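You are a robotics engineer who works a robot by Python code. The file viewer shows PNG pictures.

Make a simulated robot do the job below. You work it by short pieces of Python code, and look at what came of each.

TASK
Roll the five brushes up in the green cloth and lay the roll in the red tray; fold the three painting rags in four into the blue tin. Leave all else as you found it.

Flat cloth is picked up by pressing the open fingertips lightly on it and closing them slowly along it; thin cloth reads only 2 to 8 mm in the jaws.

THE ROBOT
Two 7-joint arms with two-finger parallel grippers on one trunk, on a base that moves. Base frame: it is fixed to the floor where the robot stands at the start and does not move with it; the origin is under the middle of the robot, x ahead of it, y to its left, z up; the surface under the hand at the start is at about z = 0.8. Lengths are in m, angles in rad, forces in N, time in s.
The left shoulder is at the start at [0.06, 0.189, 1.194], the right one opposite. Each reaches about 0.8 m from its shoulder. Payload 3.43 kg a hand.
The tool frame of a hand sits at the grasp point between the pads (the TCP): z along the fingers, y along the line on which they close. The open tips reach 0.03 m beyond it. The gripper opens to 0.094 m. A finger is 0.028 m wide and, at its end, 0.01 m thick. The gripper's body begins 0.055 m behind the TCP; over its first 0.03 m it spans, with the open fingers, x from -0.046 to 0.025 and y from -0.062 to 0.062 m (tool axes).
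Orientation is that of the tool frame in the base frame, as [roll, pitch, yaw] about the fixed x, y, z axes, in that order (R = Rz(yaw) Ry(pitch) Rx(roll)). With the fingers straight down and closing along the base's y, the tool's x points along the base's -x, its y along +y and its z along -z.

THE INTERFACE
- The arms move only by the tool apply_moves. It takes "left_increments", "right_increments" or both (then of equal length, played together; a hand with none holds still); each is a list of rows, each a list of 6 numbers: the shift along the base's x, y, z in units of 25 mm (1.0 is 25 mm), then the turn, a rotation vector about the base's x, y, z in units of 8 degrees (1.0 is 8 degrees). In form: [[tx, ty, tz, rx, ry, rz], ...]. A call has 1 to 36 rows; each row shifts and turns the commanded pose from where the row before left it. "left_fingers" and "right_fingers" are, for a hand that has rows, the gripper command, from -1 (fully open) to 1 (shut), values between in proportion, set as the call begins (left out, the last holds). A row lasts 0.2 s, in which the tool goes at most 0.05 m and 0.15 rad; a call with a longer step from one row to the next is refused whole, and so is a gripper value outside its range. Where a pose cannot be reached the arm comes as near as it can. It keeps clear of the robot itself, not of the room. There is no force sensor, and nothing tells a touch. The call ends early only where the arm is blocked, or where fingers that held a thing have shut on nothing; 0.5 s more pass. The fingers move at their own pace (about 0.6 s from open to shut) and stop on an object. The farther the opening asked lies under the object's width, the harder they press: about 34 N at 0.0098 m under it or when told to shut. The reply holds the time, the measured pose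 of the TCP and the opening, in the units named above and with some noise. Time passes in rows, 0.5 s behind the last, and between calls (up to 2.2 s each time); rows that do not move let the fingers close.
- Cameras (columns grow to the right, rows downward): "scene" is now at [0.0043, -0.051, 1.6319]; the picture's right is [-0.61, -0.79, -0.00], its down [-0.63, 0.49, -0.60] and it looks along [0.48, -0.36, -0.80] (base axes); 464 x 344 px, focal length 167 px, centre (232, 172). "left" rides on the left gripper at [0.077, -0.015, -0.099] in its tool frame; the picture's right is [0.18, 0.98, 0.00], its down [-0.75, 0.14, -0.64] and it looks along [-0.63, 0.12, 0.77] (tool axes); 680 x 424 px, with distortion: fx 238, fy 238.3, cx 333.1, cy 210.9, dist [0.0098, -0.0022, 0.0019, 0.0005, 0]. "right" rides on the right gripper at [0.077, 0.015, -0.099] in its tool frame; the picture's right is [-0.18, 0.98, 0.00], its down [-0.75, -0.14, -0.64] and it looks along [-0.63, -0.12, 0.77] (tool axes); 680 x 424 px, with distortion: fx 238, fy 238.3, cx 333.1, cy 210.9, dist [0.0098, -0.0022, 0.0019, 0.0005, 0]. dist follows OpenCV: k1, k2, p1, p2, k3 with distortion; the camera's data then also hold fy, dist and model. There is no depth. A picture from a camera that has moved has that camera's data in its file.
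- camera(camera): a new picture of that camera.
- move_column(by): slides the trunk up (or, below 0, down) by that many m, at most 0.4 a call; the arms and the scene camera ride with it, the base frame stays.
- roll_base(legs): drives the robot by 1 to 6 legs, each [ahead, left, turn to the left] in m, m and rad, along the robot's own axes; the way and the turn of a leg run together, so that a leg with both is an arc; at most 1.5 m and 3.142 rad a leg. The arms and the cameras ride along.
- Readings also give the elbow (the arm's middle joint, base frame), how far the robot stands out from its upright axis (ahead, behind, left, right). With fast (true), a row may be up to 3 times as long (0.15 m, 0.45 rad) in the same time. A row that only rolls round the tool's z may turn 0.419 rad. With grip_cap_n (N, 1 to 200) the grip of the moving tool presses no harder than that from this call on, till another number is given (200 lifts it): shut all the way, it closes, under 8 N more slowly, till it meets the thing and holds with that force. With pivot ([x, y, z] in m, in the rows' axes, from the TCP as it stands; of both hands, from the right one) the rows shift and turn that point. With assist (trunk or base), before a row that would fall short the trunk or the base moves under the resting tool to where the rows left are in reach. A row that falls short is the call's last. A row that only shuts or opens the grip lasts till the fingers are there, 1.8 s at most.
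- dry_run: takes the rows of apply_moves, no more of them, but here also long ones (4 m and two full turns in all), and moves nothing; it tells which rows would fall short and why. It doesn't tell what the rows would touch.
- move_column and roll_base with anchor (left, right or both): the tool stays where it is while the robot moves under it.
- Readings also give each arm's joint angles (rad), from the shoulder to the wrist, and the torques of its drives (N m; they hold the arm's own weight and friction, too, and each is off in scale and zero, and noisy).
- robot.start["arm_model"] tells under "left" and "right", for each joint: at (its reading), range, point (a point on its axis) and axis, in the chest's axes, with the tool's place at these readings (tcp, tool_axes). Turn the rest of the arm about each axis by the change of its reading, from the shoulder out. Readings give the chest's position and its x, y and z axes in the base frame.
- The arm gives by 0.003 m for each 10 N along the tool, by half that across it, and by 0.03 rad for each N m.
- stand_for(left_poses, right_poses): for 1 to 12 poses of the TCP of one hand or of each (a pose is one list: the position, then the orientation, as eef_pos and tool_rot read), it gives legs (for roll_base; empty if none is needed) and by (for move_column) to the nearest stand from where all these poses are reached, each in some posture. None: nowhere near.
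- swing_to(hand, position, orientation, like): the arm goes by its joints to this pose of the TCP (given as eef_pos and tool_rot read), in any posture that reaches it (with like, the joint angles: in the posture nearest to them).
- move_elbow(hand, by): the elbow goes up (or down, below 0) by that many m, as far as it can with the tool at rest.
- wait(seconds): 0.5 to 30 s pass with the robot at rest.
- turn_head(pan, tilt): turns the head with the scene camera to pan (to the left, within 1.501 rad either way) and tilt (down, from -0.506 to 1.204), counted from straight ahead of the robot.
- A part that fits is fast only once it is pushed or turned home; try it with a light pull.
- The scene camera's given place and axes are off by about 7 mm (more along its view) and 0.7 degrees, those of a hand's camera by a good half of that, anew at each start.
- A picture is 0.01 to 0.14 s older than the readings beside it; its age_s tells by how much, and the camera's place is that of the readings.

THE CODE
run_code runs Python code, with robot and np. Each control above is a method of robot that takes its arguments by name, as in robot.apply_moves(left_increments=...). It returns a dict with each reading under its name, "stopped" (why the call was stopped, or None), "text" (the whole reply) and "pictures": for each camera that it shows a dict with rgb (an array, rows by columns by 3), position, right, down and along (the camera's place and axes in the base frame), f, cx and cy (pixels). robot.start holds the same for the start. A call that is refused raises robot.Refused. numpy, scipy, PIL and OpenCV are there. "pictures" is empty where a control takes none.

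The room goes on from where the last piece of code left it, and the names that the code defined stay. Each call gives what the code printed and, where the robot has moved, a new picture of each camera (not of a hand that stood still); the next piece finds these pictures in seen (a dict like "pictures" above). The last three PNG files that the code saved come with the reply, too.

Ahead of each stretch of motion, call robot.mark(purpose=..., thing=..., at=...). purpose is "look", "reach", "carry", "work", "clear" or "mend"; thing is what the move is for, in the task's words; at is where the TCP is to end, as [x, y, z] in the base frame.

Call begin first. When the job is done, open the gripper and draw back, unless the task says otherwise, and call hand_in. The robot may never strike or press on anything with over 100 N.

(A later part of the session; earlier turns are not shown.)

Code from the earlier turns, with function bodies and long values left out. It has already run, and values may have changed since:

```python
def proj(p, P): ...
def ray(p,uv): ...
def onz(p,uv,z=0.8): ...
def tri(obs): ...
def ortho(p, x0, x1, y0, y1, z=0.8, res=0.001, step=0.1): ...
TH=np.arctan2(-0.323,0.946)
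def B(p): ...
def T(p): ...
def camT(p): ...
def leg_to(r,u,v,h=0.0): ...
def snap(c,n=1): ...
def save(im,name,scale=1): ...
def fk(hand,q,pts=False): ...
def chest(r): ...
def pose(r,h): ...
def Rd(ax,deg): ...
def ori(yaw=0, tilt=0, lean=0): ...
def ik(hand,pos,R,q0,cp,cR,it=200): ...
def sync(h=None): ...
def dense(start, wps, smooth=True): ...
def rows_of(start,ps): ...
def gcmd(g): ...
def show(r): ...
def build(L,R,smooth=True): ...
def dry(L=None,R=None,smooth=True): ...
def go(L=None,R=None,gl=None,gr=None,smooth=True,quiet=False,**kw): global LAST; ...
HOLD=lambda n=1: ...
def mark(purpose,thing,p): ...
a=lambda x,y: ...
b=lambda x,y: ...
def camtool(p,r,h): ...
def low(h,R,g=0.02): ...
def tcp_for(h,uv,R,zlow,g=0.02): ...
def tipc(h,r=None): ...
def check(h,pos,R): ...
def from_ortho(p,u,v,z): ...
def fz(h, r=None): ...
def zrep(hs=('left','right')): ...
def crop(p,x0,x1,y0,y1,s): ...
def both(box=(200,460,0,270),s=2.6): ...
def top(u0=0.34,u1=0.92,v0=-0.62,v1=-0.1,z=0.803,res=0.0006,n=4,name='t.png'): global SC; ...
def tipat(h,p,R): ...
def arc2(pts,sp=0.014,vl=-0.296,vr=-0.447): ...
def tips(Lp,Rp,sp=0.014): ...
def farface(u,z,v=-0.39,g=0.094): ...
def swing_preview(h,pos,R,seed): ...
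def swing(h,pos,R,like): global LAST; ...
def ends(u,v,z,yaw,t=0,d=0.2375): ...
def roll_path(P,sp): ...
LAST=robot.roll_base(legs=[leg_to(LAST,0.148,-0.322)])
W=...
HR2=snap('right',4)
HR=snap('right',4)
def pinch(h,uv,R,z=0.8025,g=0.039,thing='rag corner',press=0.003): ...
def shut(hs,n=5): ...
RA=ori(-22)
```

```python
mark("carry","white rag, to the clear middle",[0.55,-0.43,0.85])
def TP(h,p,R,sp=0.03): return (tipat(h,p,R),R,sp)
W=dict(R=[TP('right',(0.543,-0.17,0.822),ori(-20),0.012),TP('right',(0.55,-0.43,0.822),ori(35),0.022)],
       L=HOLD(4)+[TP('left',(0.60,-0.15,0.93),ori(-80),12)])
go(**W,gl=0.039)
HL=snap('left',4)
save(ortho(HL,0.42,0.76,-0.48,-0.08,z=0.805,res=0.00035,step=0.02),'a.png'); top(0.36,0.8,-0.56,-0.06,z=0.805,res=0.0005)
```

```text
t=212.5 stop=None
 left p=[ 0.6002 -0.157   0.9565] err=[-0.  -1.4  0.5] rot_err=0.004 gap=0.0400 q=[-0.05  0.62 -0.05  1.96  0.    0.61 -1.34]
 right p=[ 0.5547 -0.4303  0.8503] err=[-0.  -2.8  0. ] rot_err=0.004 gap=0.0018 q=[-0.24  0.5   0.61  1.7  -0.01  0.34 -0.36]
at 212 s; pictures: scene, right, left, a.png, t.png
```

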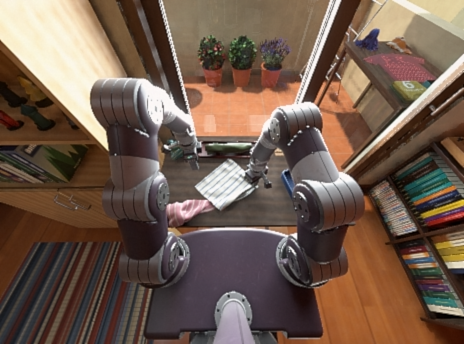

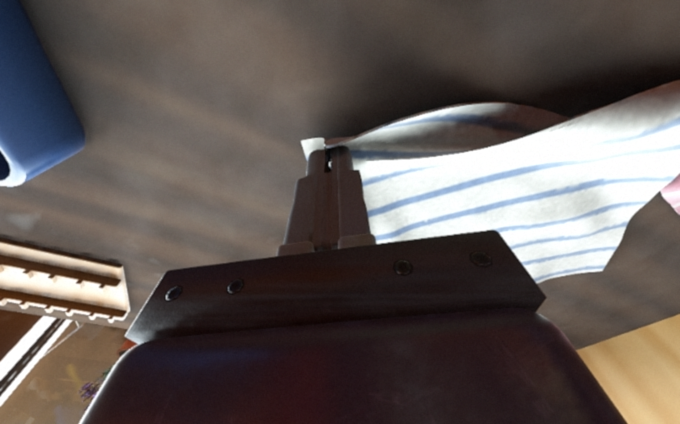

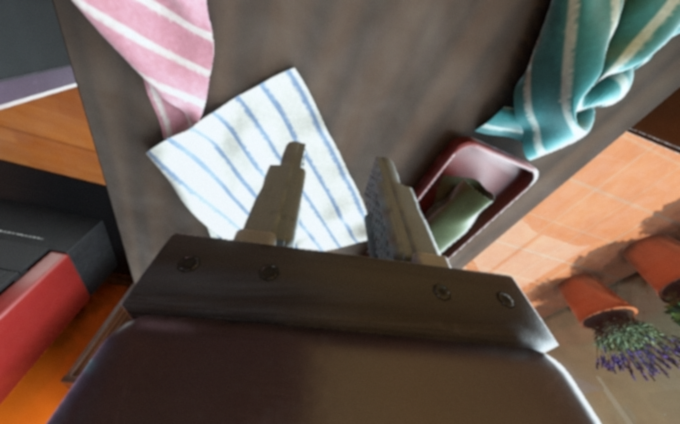

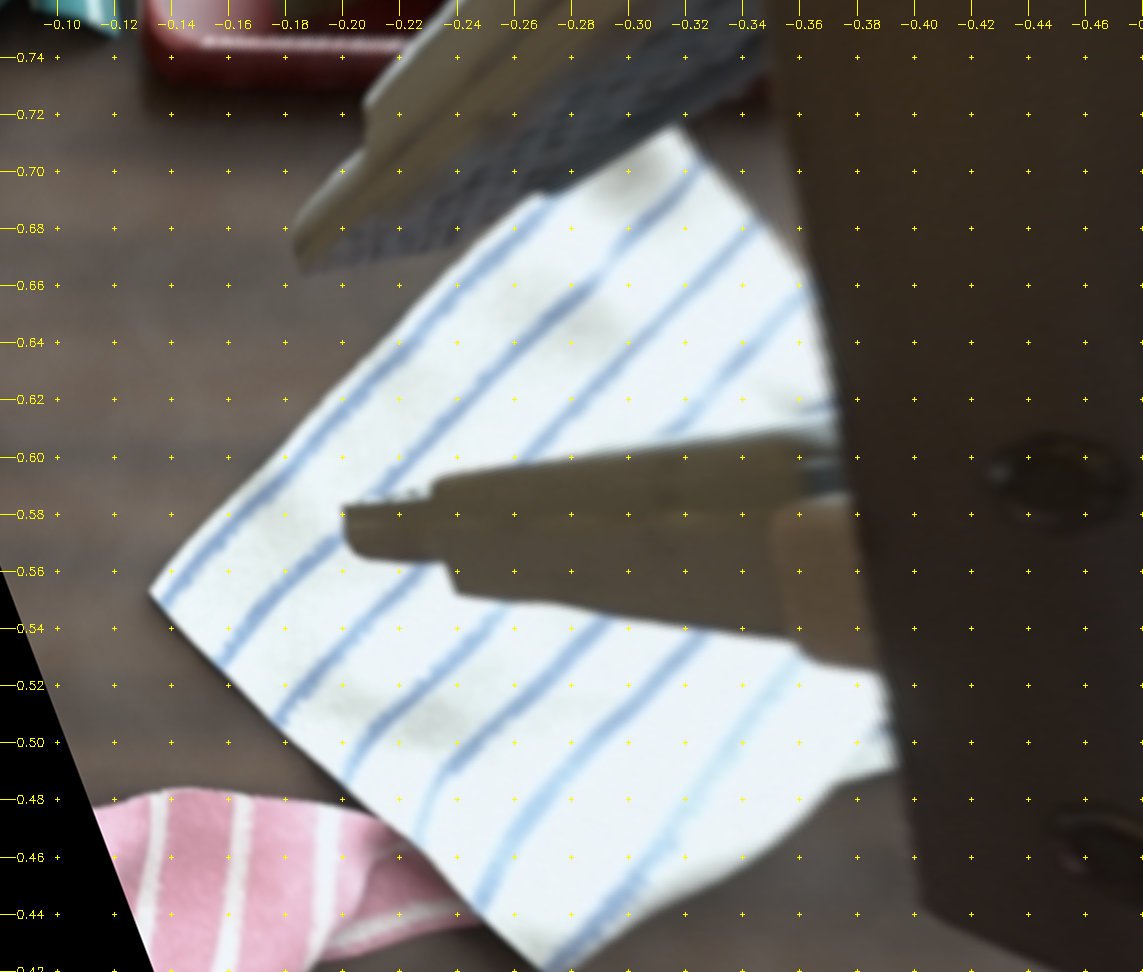

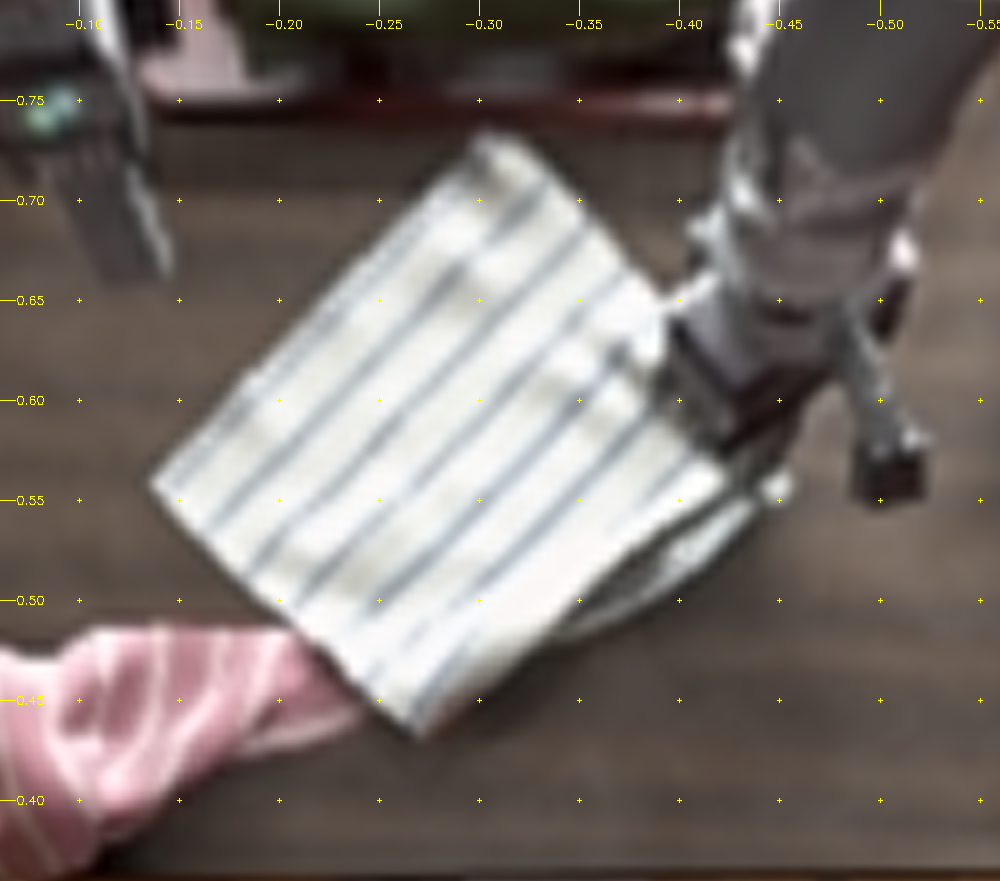

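```python
RB=ori(-138)
mark("reach","white rag, far corner",[0.692,-0.30,0.83])
W=dict(L=[TP('left',(0.69,-0.298,0.858),RB,0.03)])
dry(**W); go(**W)
HL=snap('left',4)
save(ortho(HL,0.60,0.78,-0.40,-0.20,z=0.805,res=0.0002,step=0.02),'a.png')
```

```text
9 every row is in reach
t=214.8 stop=None
 left p=[ 0.6847 -0.3036  0.885 ] err=[-0.7 -2.5  1. ] rot_err=0.003 gap=0.0400 q=[-0.34  1.06 -0.1   1.4   0.    0.77 -2.07]
 right p=[ 0.5544 -0.4303  0.8499] err=[-0.3 -2.9 -0.4] rot_err=0.004 gap=0.0018 q=[-0.24  0.5   0.61  1.7  -0.01  0.33 -0.36]
at 215 s; pictures: scene, left, a.png
```

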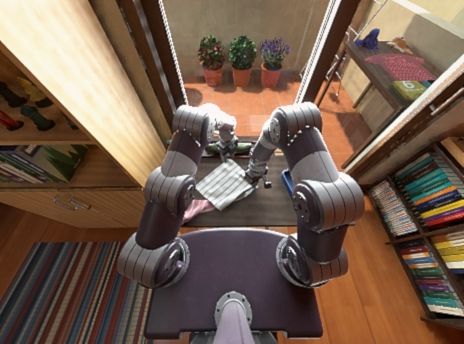

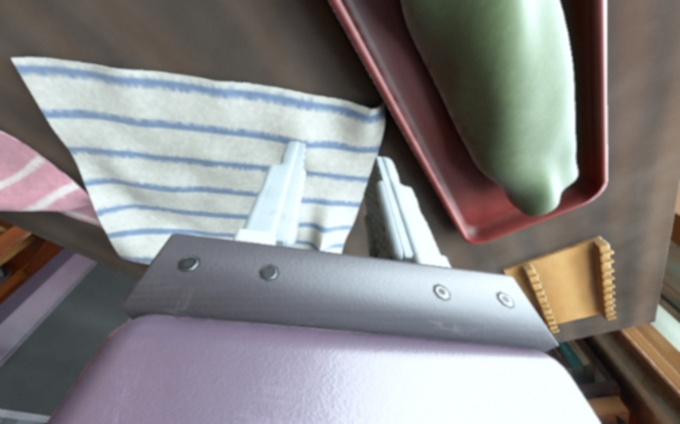

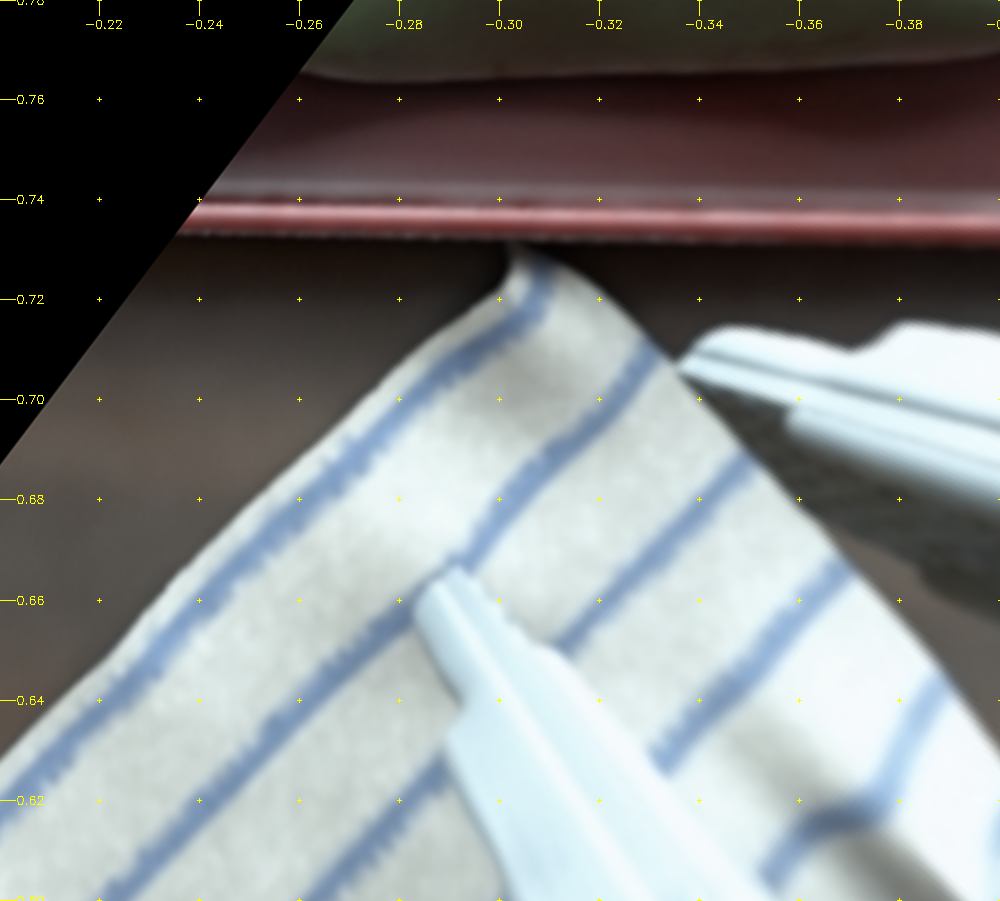

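```python
RB=ori(-135)
go(L=[TP('left',(0.681,-0.324,0.835),RB,0.01)],R=[TP('right',(0.526,-0.452,0.822),ori(42),0.01)])
HL=snap('left',4)
save(ortho(HL,0.60,0.78,-0.42,-0.22,z=0.805,res=0.0002,step=0.02),'a.png')
```

```text
t=216.8 stop=None
 left p=[ 0.6767 -0.3292  0.8617] err=[ 0.1 -1.8  0.7] rot_err=0.010 gap=0.0400 q=[-0.39  1.11 -0.08  1.37  0.01  0.74 -1.98]
 right p=[ 0.5299 -0.4512  0.8504] err=[-0.4 -2.3  0.1] rot_err=0.002 gap=0.0018 q=[-0.2   0.43  0.65  1.79 -0.    0.26 -0.54]
at 217 s; pictures: scene, right, left, a.png
```

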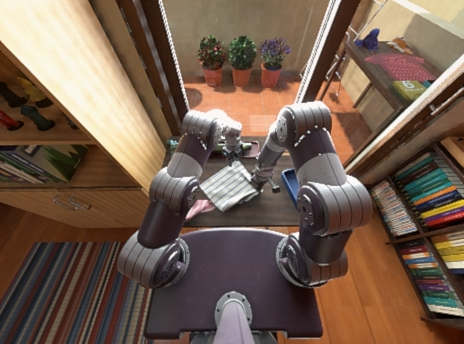

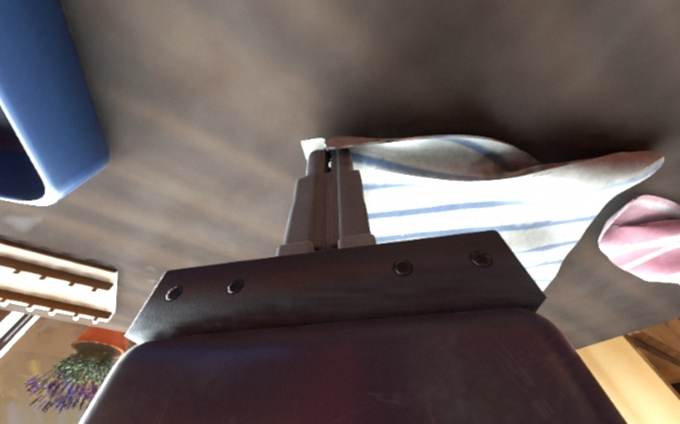

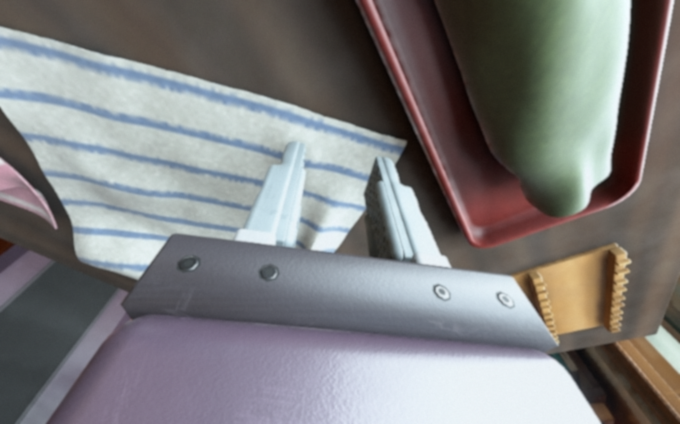

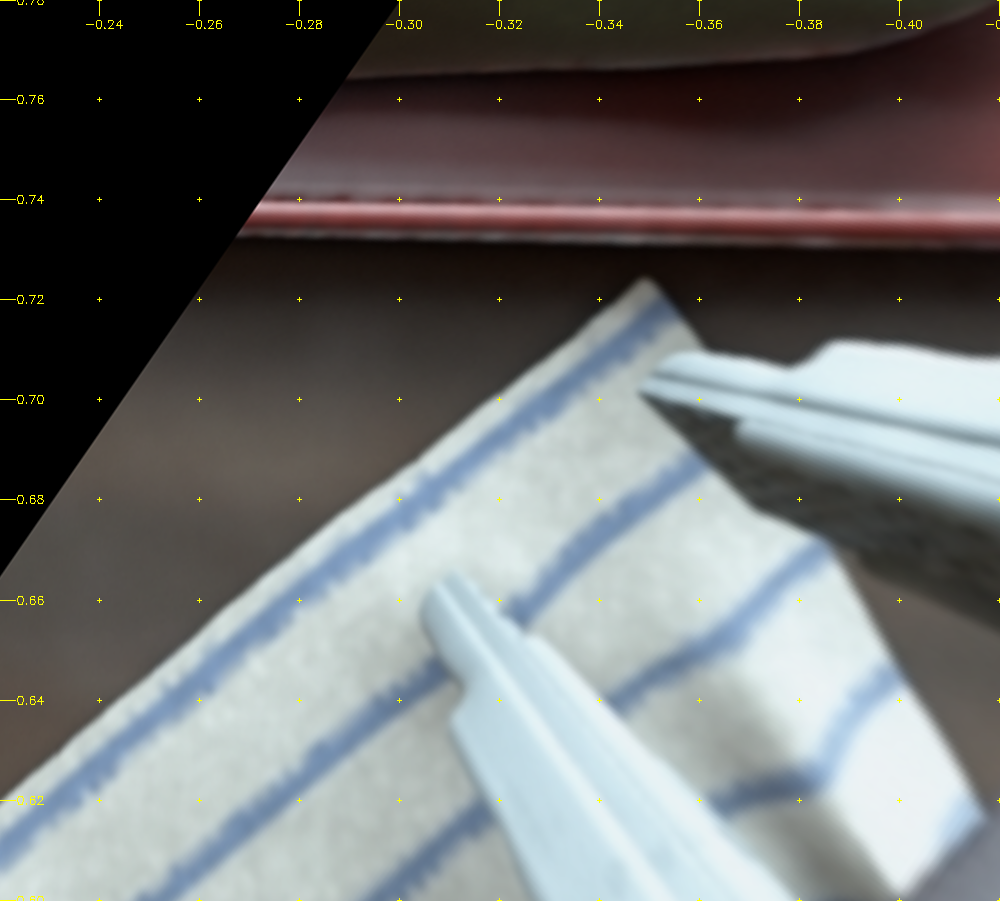

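```python
RB=ori(-144)
pinch('left',(0.695,-0.336),RB,z=0.801,thing='white rag, far corner')
shut(['left'])
save(crop(snap('left',2),200,480,20,270,3.5),'a.png')
```

```text
left low cmd 0.8010 meas 0.8041 (array([-0.52, -0.37, -0.21]), array([-11.39,  -6.59,  -2.57]))
t=222.7 stop=None
 left p=[ 0.6908 -0.3405  0.83  ] err=[ 0.6 -1.8  3. ] rot_err=0.004 gap=0.0029 q=[-0.4   1.24 -0.09  1.21 -0.    0.78 -2.11]
 right p=[ 0.5296 -0.4508  0.8507] err=[-0.8 -1.9  0.4] rot_err=0.002 gap=0.0018 q=[-0.2   0.43  0.65  1.79  0.    0.26 -0.54]
at 223 s; pictures: scene, left, a.png
```

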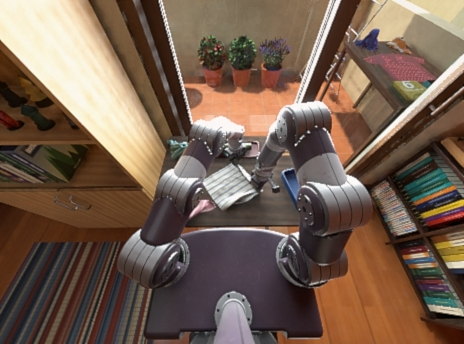

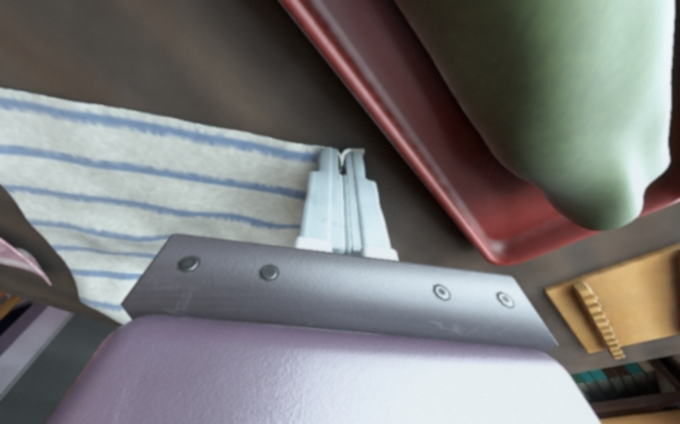

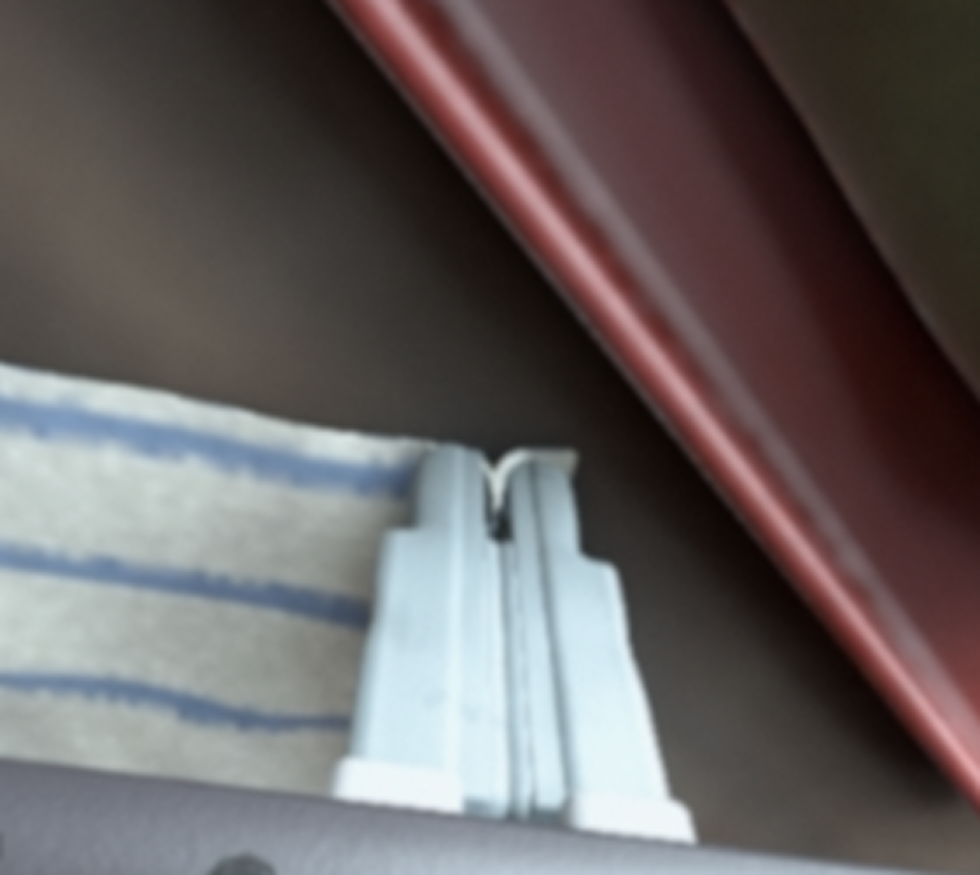

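```python
def pair(u,v,z,ang=0,d=0.208,t=0,sp=0.03):
    # two fingertips d apart about (u,v); ang = turn of the held edge from the v axis (deg, CCW)
    a=np.array([-np.sin(np.radians(ang)),np.cos(np.radians(ang))])*d/2
    RLq=Rd('z',ang)@ori(-90,t); RRq=Rd('z',ang)@ori(90,t)
    return TP('left',(u+a[0],v+a[1],z-0.001),RLq,sp),TP('right',(u-a[0],v-a[1],z+0.001),RRq,sp)
def P2(*ps): return dict(L=[p[0] for p in ps],R=[p[1] for p in ps])
print(tipc('left'),tipc('right'),LAST['left_finger_gap'],LAST['right_finger_gap'])
mark("work","white rag, lift and let it hang open",[0.63,-0.484,1.08])
go(**P2(pair(0.61,-0.392,0.84,-50,0.204,sp=3),pair(0.61,-0.385,0.90,-28,0.206,sp=4)),quiet=True)
def column(by):
    global LAST
    LAST=robot.move_column(by=by); sync(); return LAST
column(0.135); print(LAST['stopped'],LAST['chest position'])
W=P2(pair(0.63,-0.38,1.05,0,0.208,sp=5)); dry(**W); go(**W)
SC=snap('scene',4); save(crop(SC,170,320,110,240,7),'b.png')
both((120,620,0,270),1.4)
```

```text
[ 0.69552735 -0.33774697  0.8039867 ] [ 0.52522011 -0.45386648  0.82239976] 0.0029 0.0018
None [0.037, -0.3563, 1.2559]
6 every row is in reach
t=229.3 stop=None
 left p=[ 0.6287 -0.2823  1.0755] err=[-0.6 -0.8  0.5] rot_err=0.005 gap=0.0029 q=[-0.34  0.79 -0.08  1.73 -0.01  0.7  -1.23]
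 right p=[ 0.6303 -0.4794  1.0799] err=[-0.3 -0.7  0.6] rot_err=0.003 gap=0.0018 q=[-0.08  0.49  0.4   1.55  0.    0.7  -1.49]
at 231 s; pictures: scene, right, left, b.png, a.png
```

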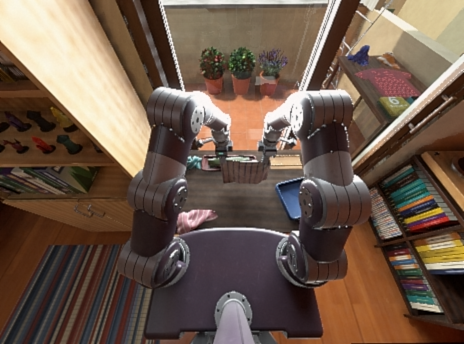

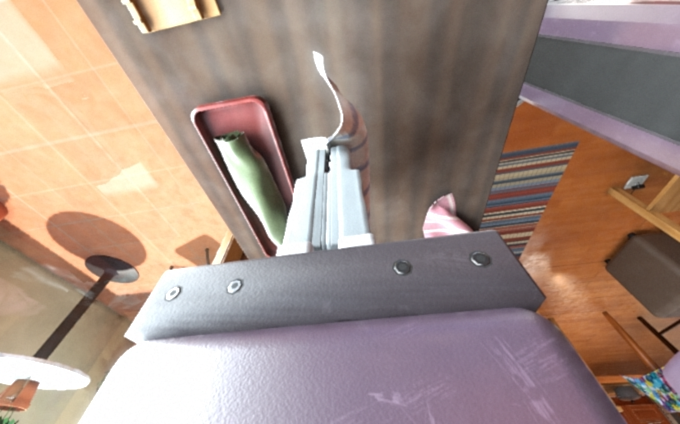

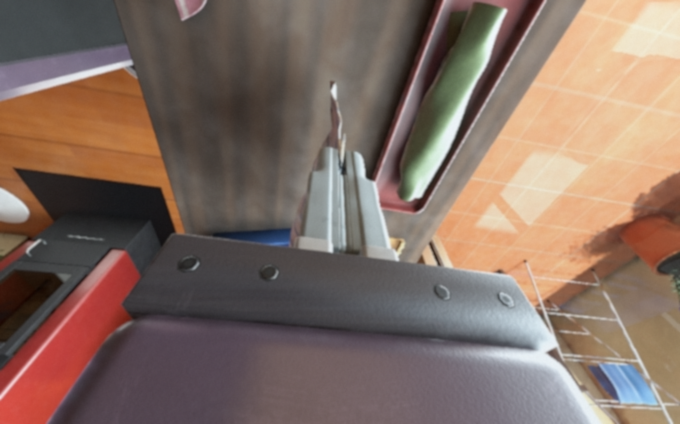

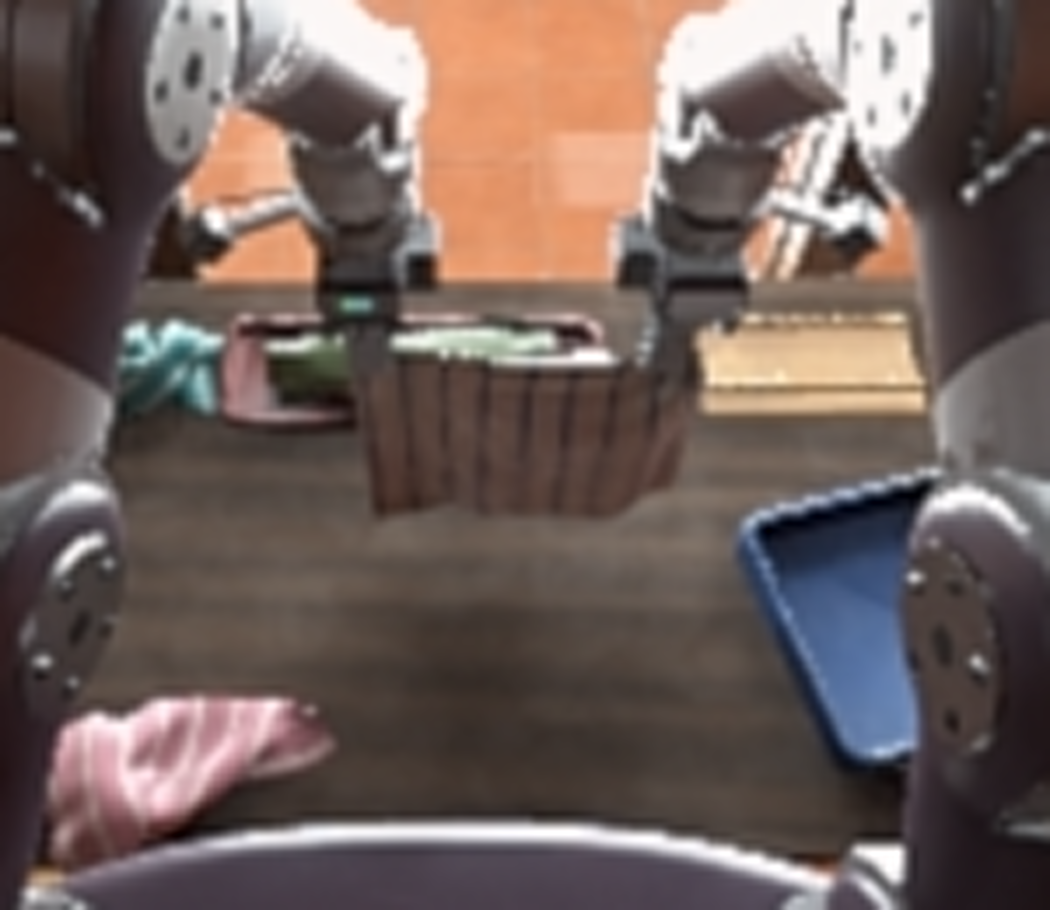

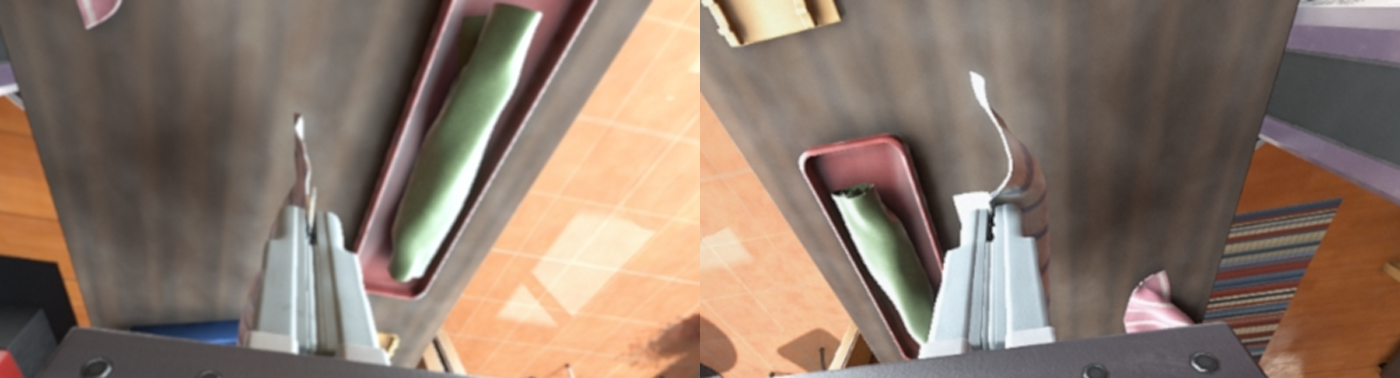

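```python
mark("work","white rag, first fold",[0.62,-0.484,0.84])
W=P2(pair(0.68,-0.38,1.04,sp=3),pair(0.685,-0.38,1.028,sp=2),pair(0.65,-0.38,1.003,sp=3),pair(0.585,-0.38,0.955,sp=4),pair(0.52,-0.38,0.898,sp=4))
dry(**W); go(**W)
def hands_ortho(u0=0.46,u1=0.72,v0=-0.54,v1=-0.22,z=0.805,res=0.00045):
    global HL,HR
    HL=snap('left',3); HR=snap('right',3)
    save(np.hstack([ortho(HL,u0,u1,v0,v1,z=z,res=res,step=0.02*2),ortho(HR,u0,u1,v0,v1,z=z,res=res,step=0.02*2)]),'a.png')
hands_ortho(); top(0.4,0.76,-0.58,-0.18,z=0.805,res=0.0005)
```

```text
17 every row is in reach
t=234.7 stop=None
 left p=[ 0.5179 -0.2814  0.9237] err=[-1.4  0.1  0.7] rot_err=0.005 gap=0.0029 q=[-0.44  0.89  0.21  1.94 -0.07  0.09 -1.06]
 right p=[ 0.5196 -0.479   0.9282] err=[-1.  -0.3  0.9] rot_err=0.004 gap=0.0018 q=[-0.11  0.58  0.72  1.74  0.03  0.1  -1.49]
at 235 s; pictures: scene, right, left, a.png, t.png
```

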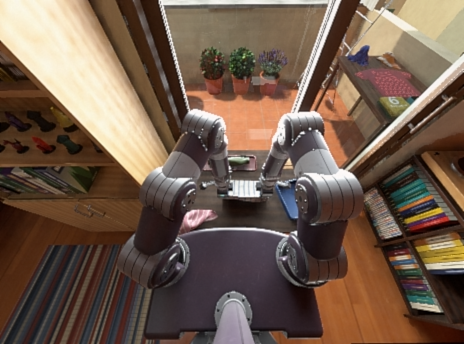

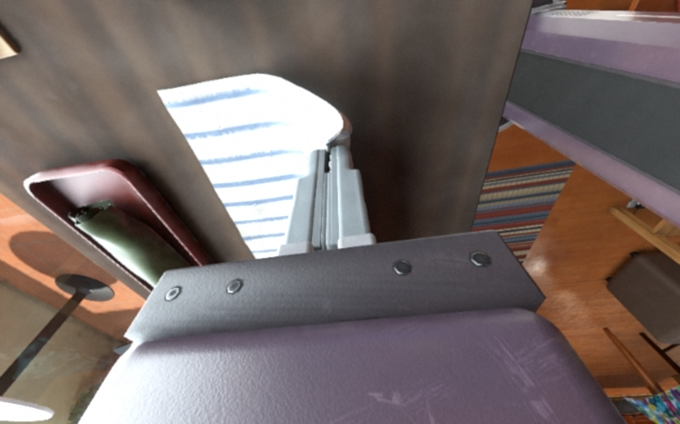

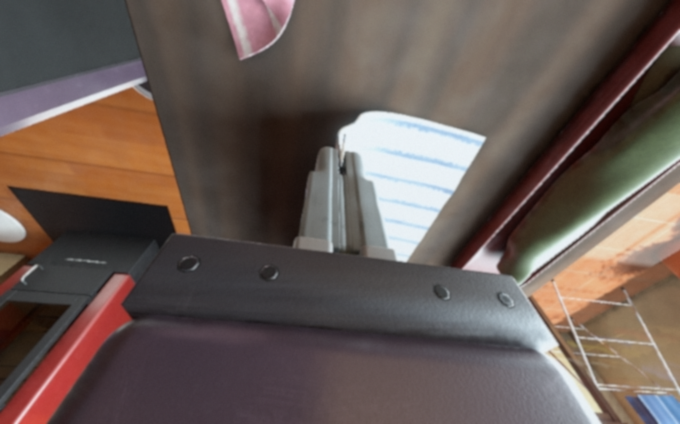

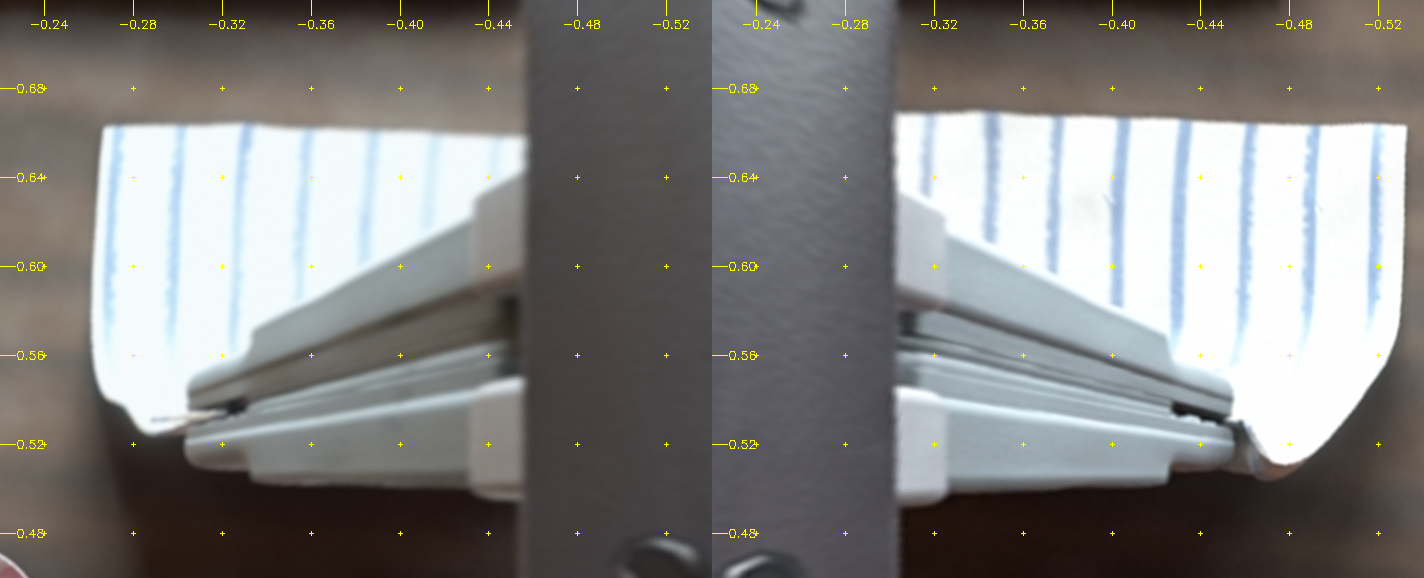

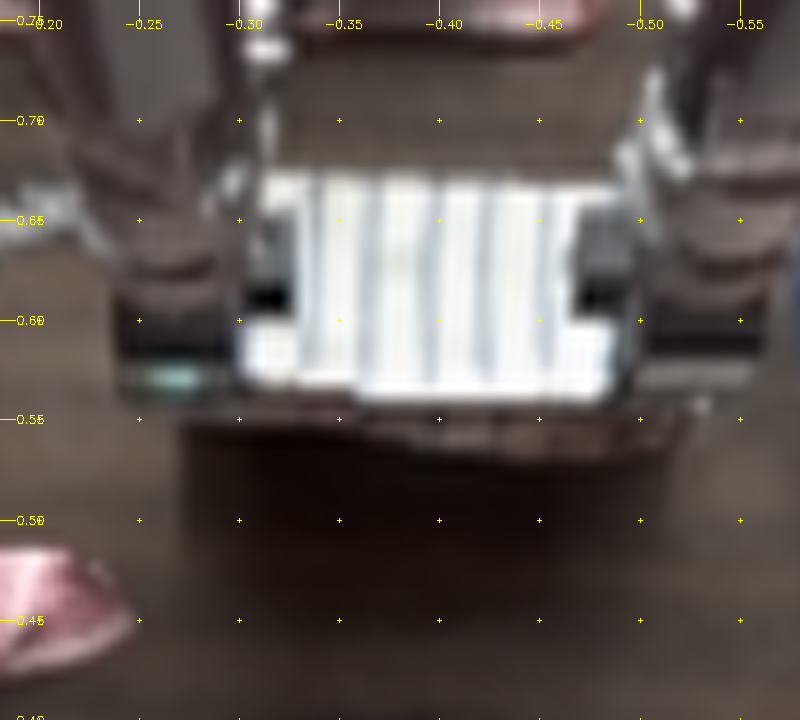

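```python
W=P2(pair(0.555,-0.390,0.89,d=0.218,sp=3),pair(0.595,-0.397,0.866,d=0.226,sp=3),pair(0.622,-0.400,0.836,d=0.229,sp=3),pair(0.629,-0.400,0.816,d=0.229,sp=3))
go(**W)
hands_ortho(z=0.807); top(0.4,0.76,-0.58,-0.18,z=0.805,res=0.0005)
```

```text
t=237.6 stop=None
 left p=[ 0.6277 -0.292   0.8434] err=[-0.6 -1.   2.4] rot_err=0.004 gap=0.0029 q=[-0.35  1.32  0.08  1.38 -0.01  0.36 -1.2 ]
 right p=[ 0.6293 -0.5091  0.8453] err=[-0.3  0.1  0. ] rot_err=0.005 gap=0.0018 q=[-0.01  1.07  0.52  1.21  0.02  0.34 -1.58]
at 238 s; pictures: scene, right, left, a.png, t.png
```

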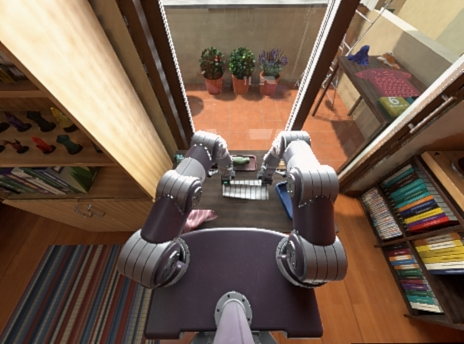

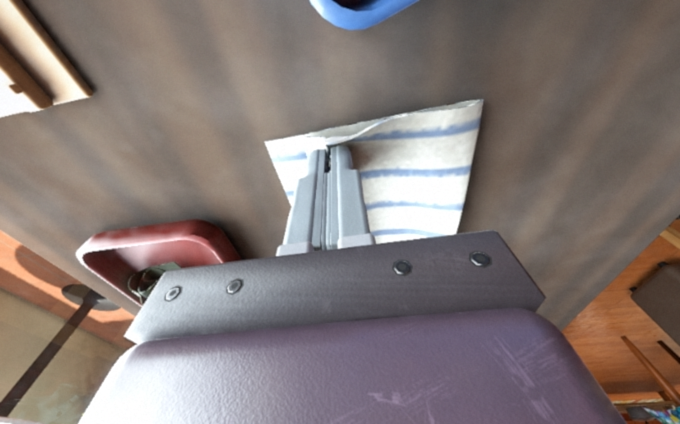

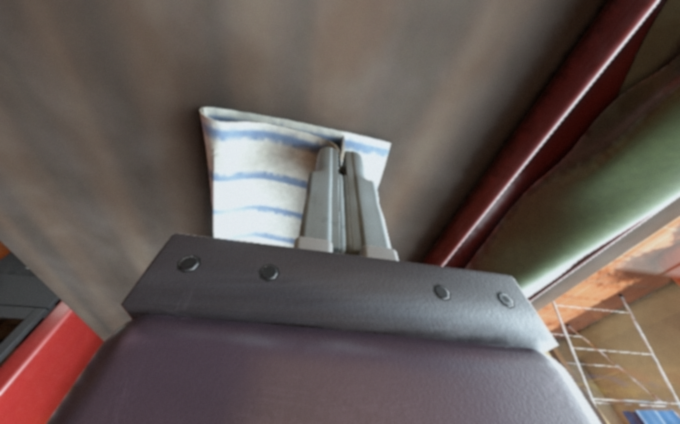

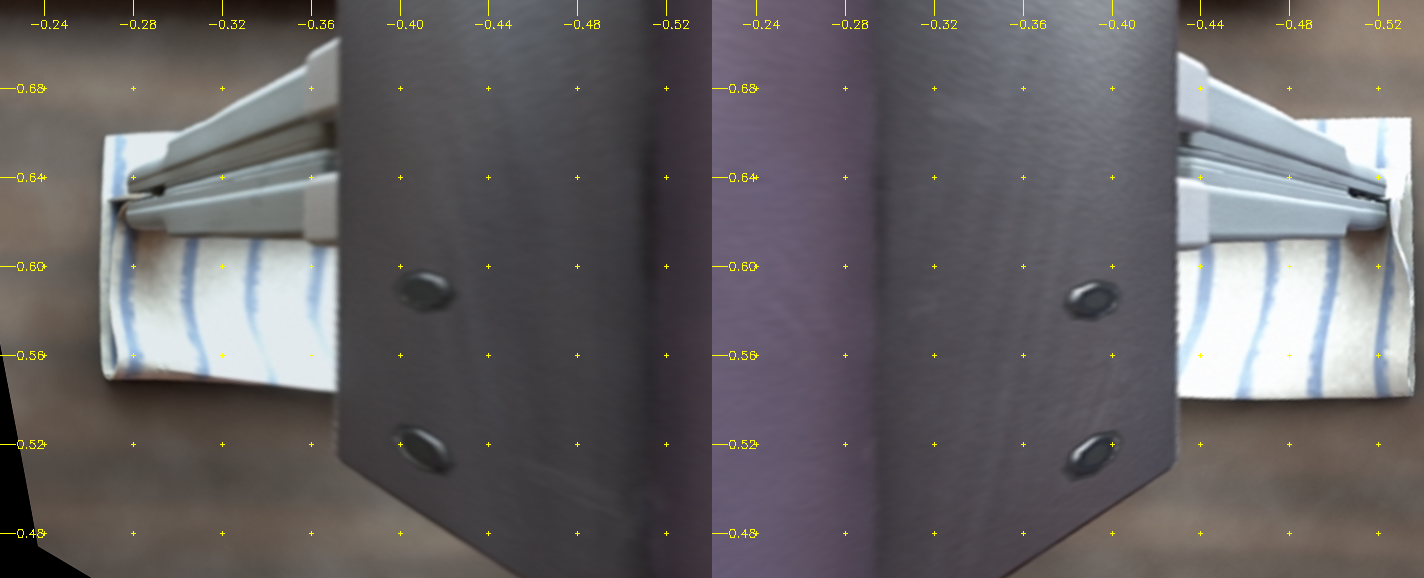

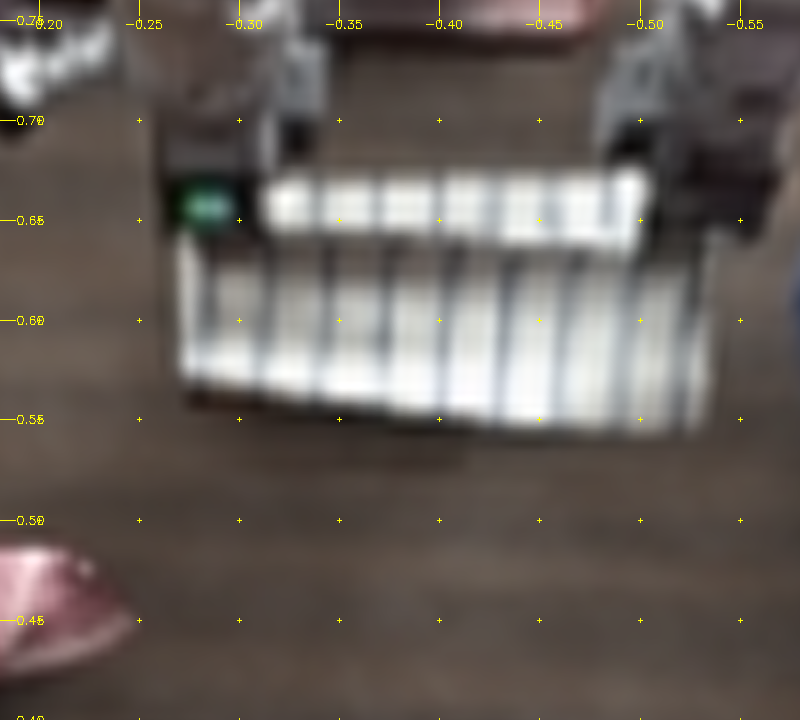

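```python
RL=ori(-90); RR=ori(90)
go(L=[TP('left',(0.616,-0.284,0.8095),RL,3)],R=[TP('right',(0.635,-0.5155,0.8115),RR,3)],quiet=True); zrep()
go(L=HOLD(2),R=HOLD(2),gl=0.036,gr=0.03,quiet=True)
mark("clear","white rag",[0.6,-0.53,0.9])
go(L=[TP('left',(0.618,-0.282,0.83),RL,0.012),TP('left',(0.60,-0.25,0.885),RL,0.025)],R=[TP('right',(0.636,-0.517,0.83),RR,0.012),TP('right',(0.61,-0.50,0.885),RR,0.025)])
hands_ortho(u0=0.5,v0=-0.56,v1=-0.24,z=0.807); top(0.4,0.76,-0.58,-0.18,z=0.805,res=0.0005)
```

```text
left low cmd 0.8095 meas 0.8110 (array([-0.44, -0.28, -0.12]), array([-11.98,  -5.85,  -0.36]))
right low cmd 0.8115 meas 0.8122 (array([-0.43, -0.28, -0.13]), array([-15.03,  -8.07,  -2.33]))
t=241.0 stop=None
 left p=[ 0.5994 -0.2551  0.9116] err=[0.1 0.4 0.6] rot_err=0.004 gap=0.0356 q=[-0.29  1.02  0.15  1.68 -0.    0.28 -1.27]
 right p=[ 0.6103 -0.4954  0.9139] err=[-0.3 -0.7  0.6] rot_err=0.001 gap=0.0299 q=[-0.05  0.81  0.57  1.42 -0.    0.34 -1.52]
at 241 s; pictures: scene, right, left, a.png, t.png
```

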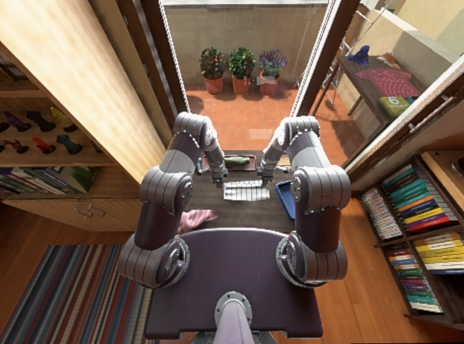

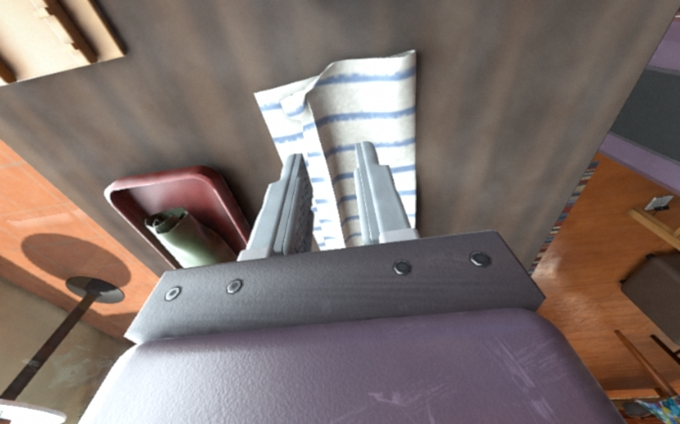

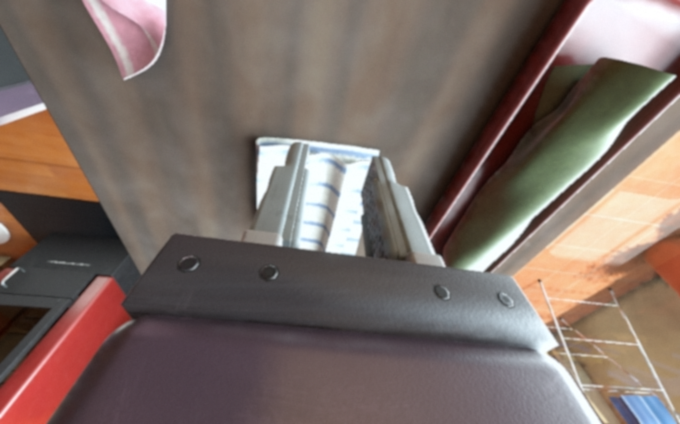

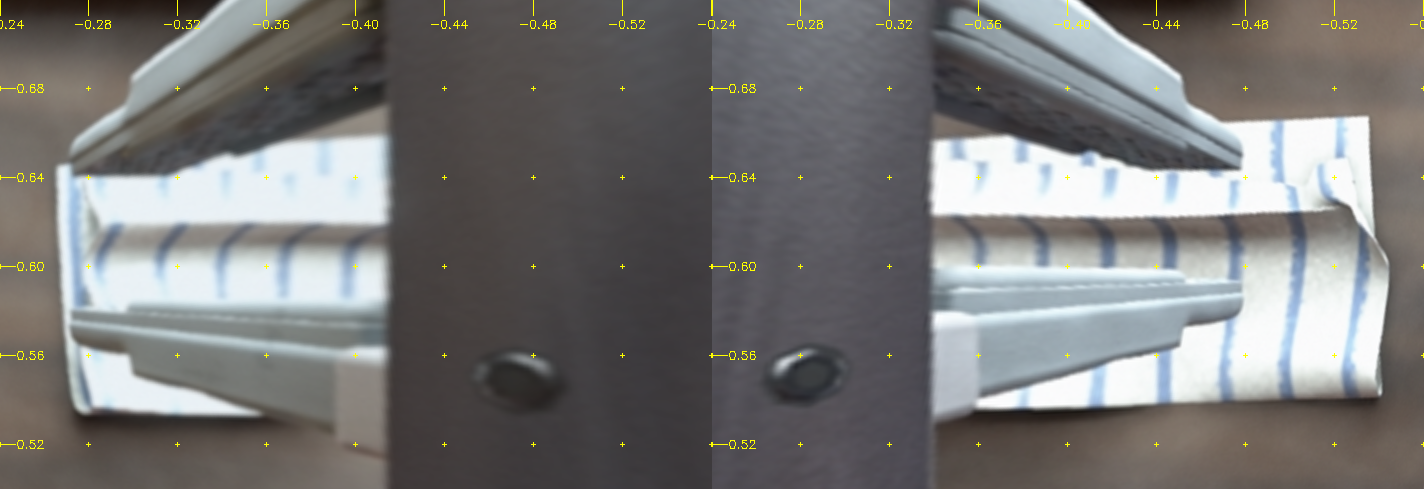

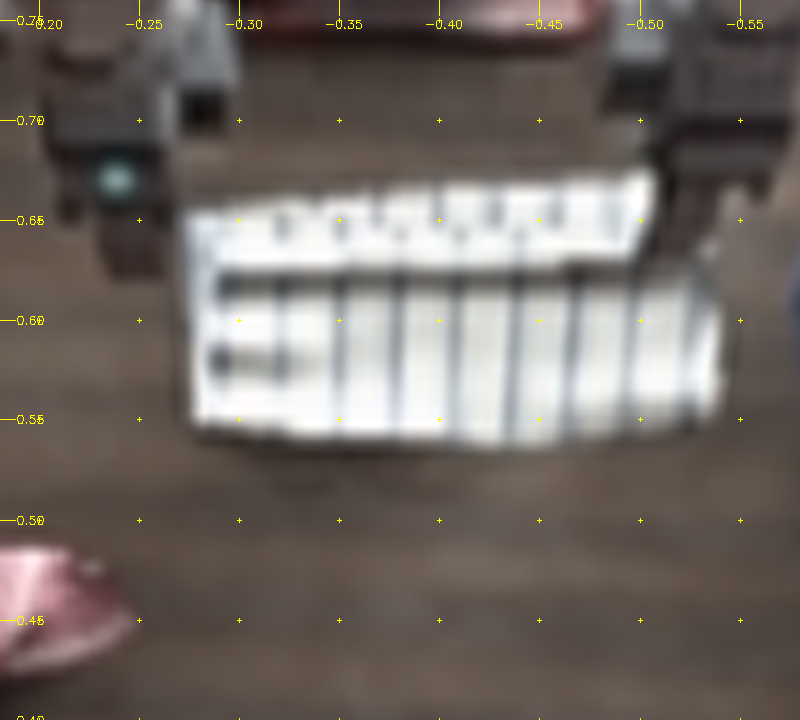

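```python
RM=ori(2)
mark("reach","white rag, middle for the second fold",[0.6,-0.407,0.835])
W=dict(R=[TP('right',(0.59,-0.407,0.875),RM,0.03)],L=[TP('left',(0.45,-0.07,0.95),ori(-90),0.025)])
dry(**W); go(**W,gl=0.094,gr=0.05)
HR=snap('right',3); HL=snap('left',4); HLp=HL
save(ortho(HR,0.5,0.7,-0.58,-0.24,z=0.808,res=0.0003,step=0.02),'a.png')
save(ortho(HL,0.32,0.54,-0.28,0.02,z=0.815,res=0.00025,step=0.02),'b.png')
```

```text
12 every row is in reach
t=244.2 stop=None
 left p=[ 0.4485 -0.0743  0.9774] err=[-0.8  1.2  1.4] rot_err=0.003 gap=0.0940 q=[ 0.25  0.56  0.39  2.28  0.01 -0.09 -1.83]
 right p=[ 0.5945 -0.4074  0.9044] err=[-0.8 -0.   1.1] rot_err=0.005 gap=0.0497 q=[-0.27  0.83  0.57  1.41 -0.01  0.33  0.24]
at 244 s; pictures: scene, right, left, a.png, b.png
```

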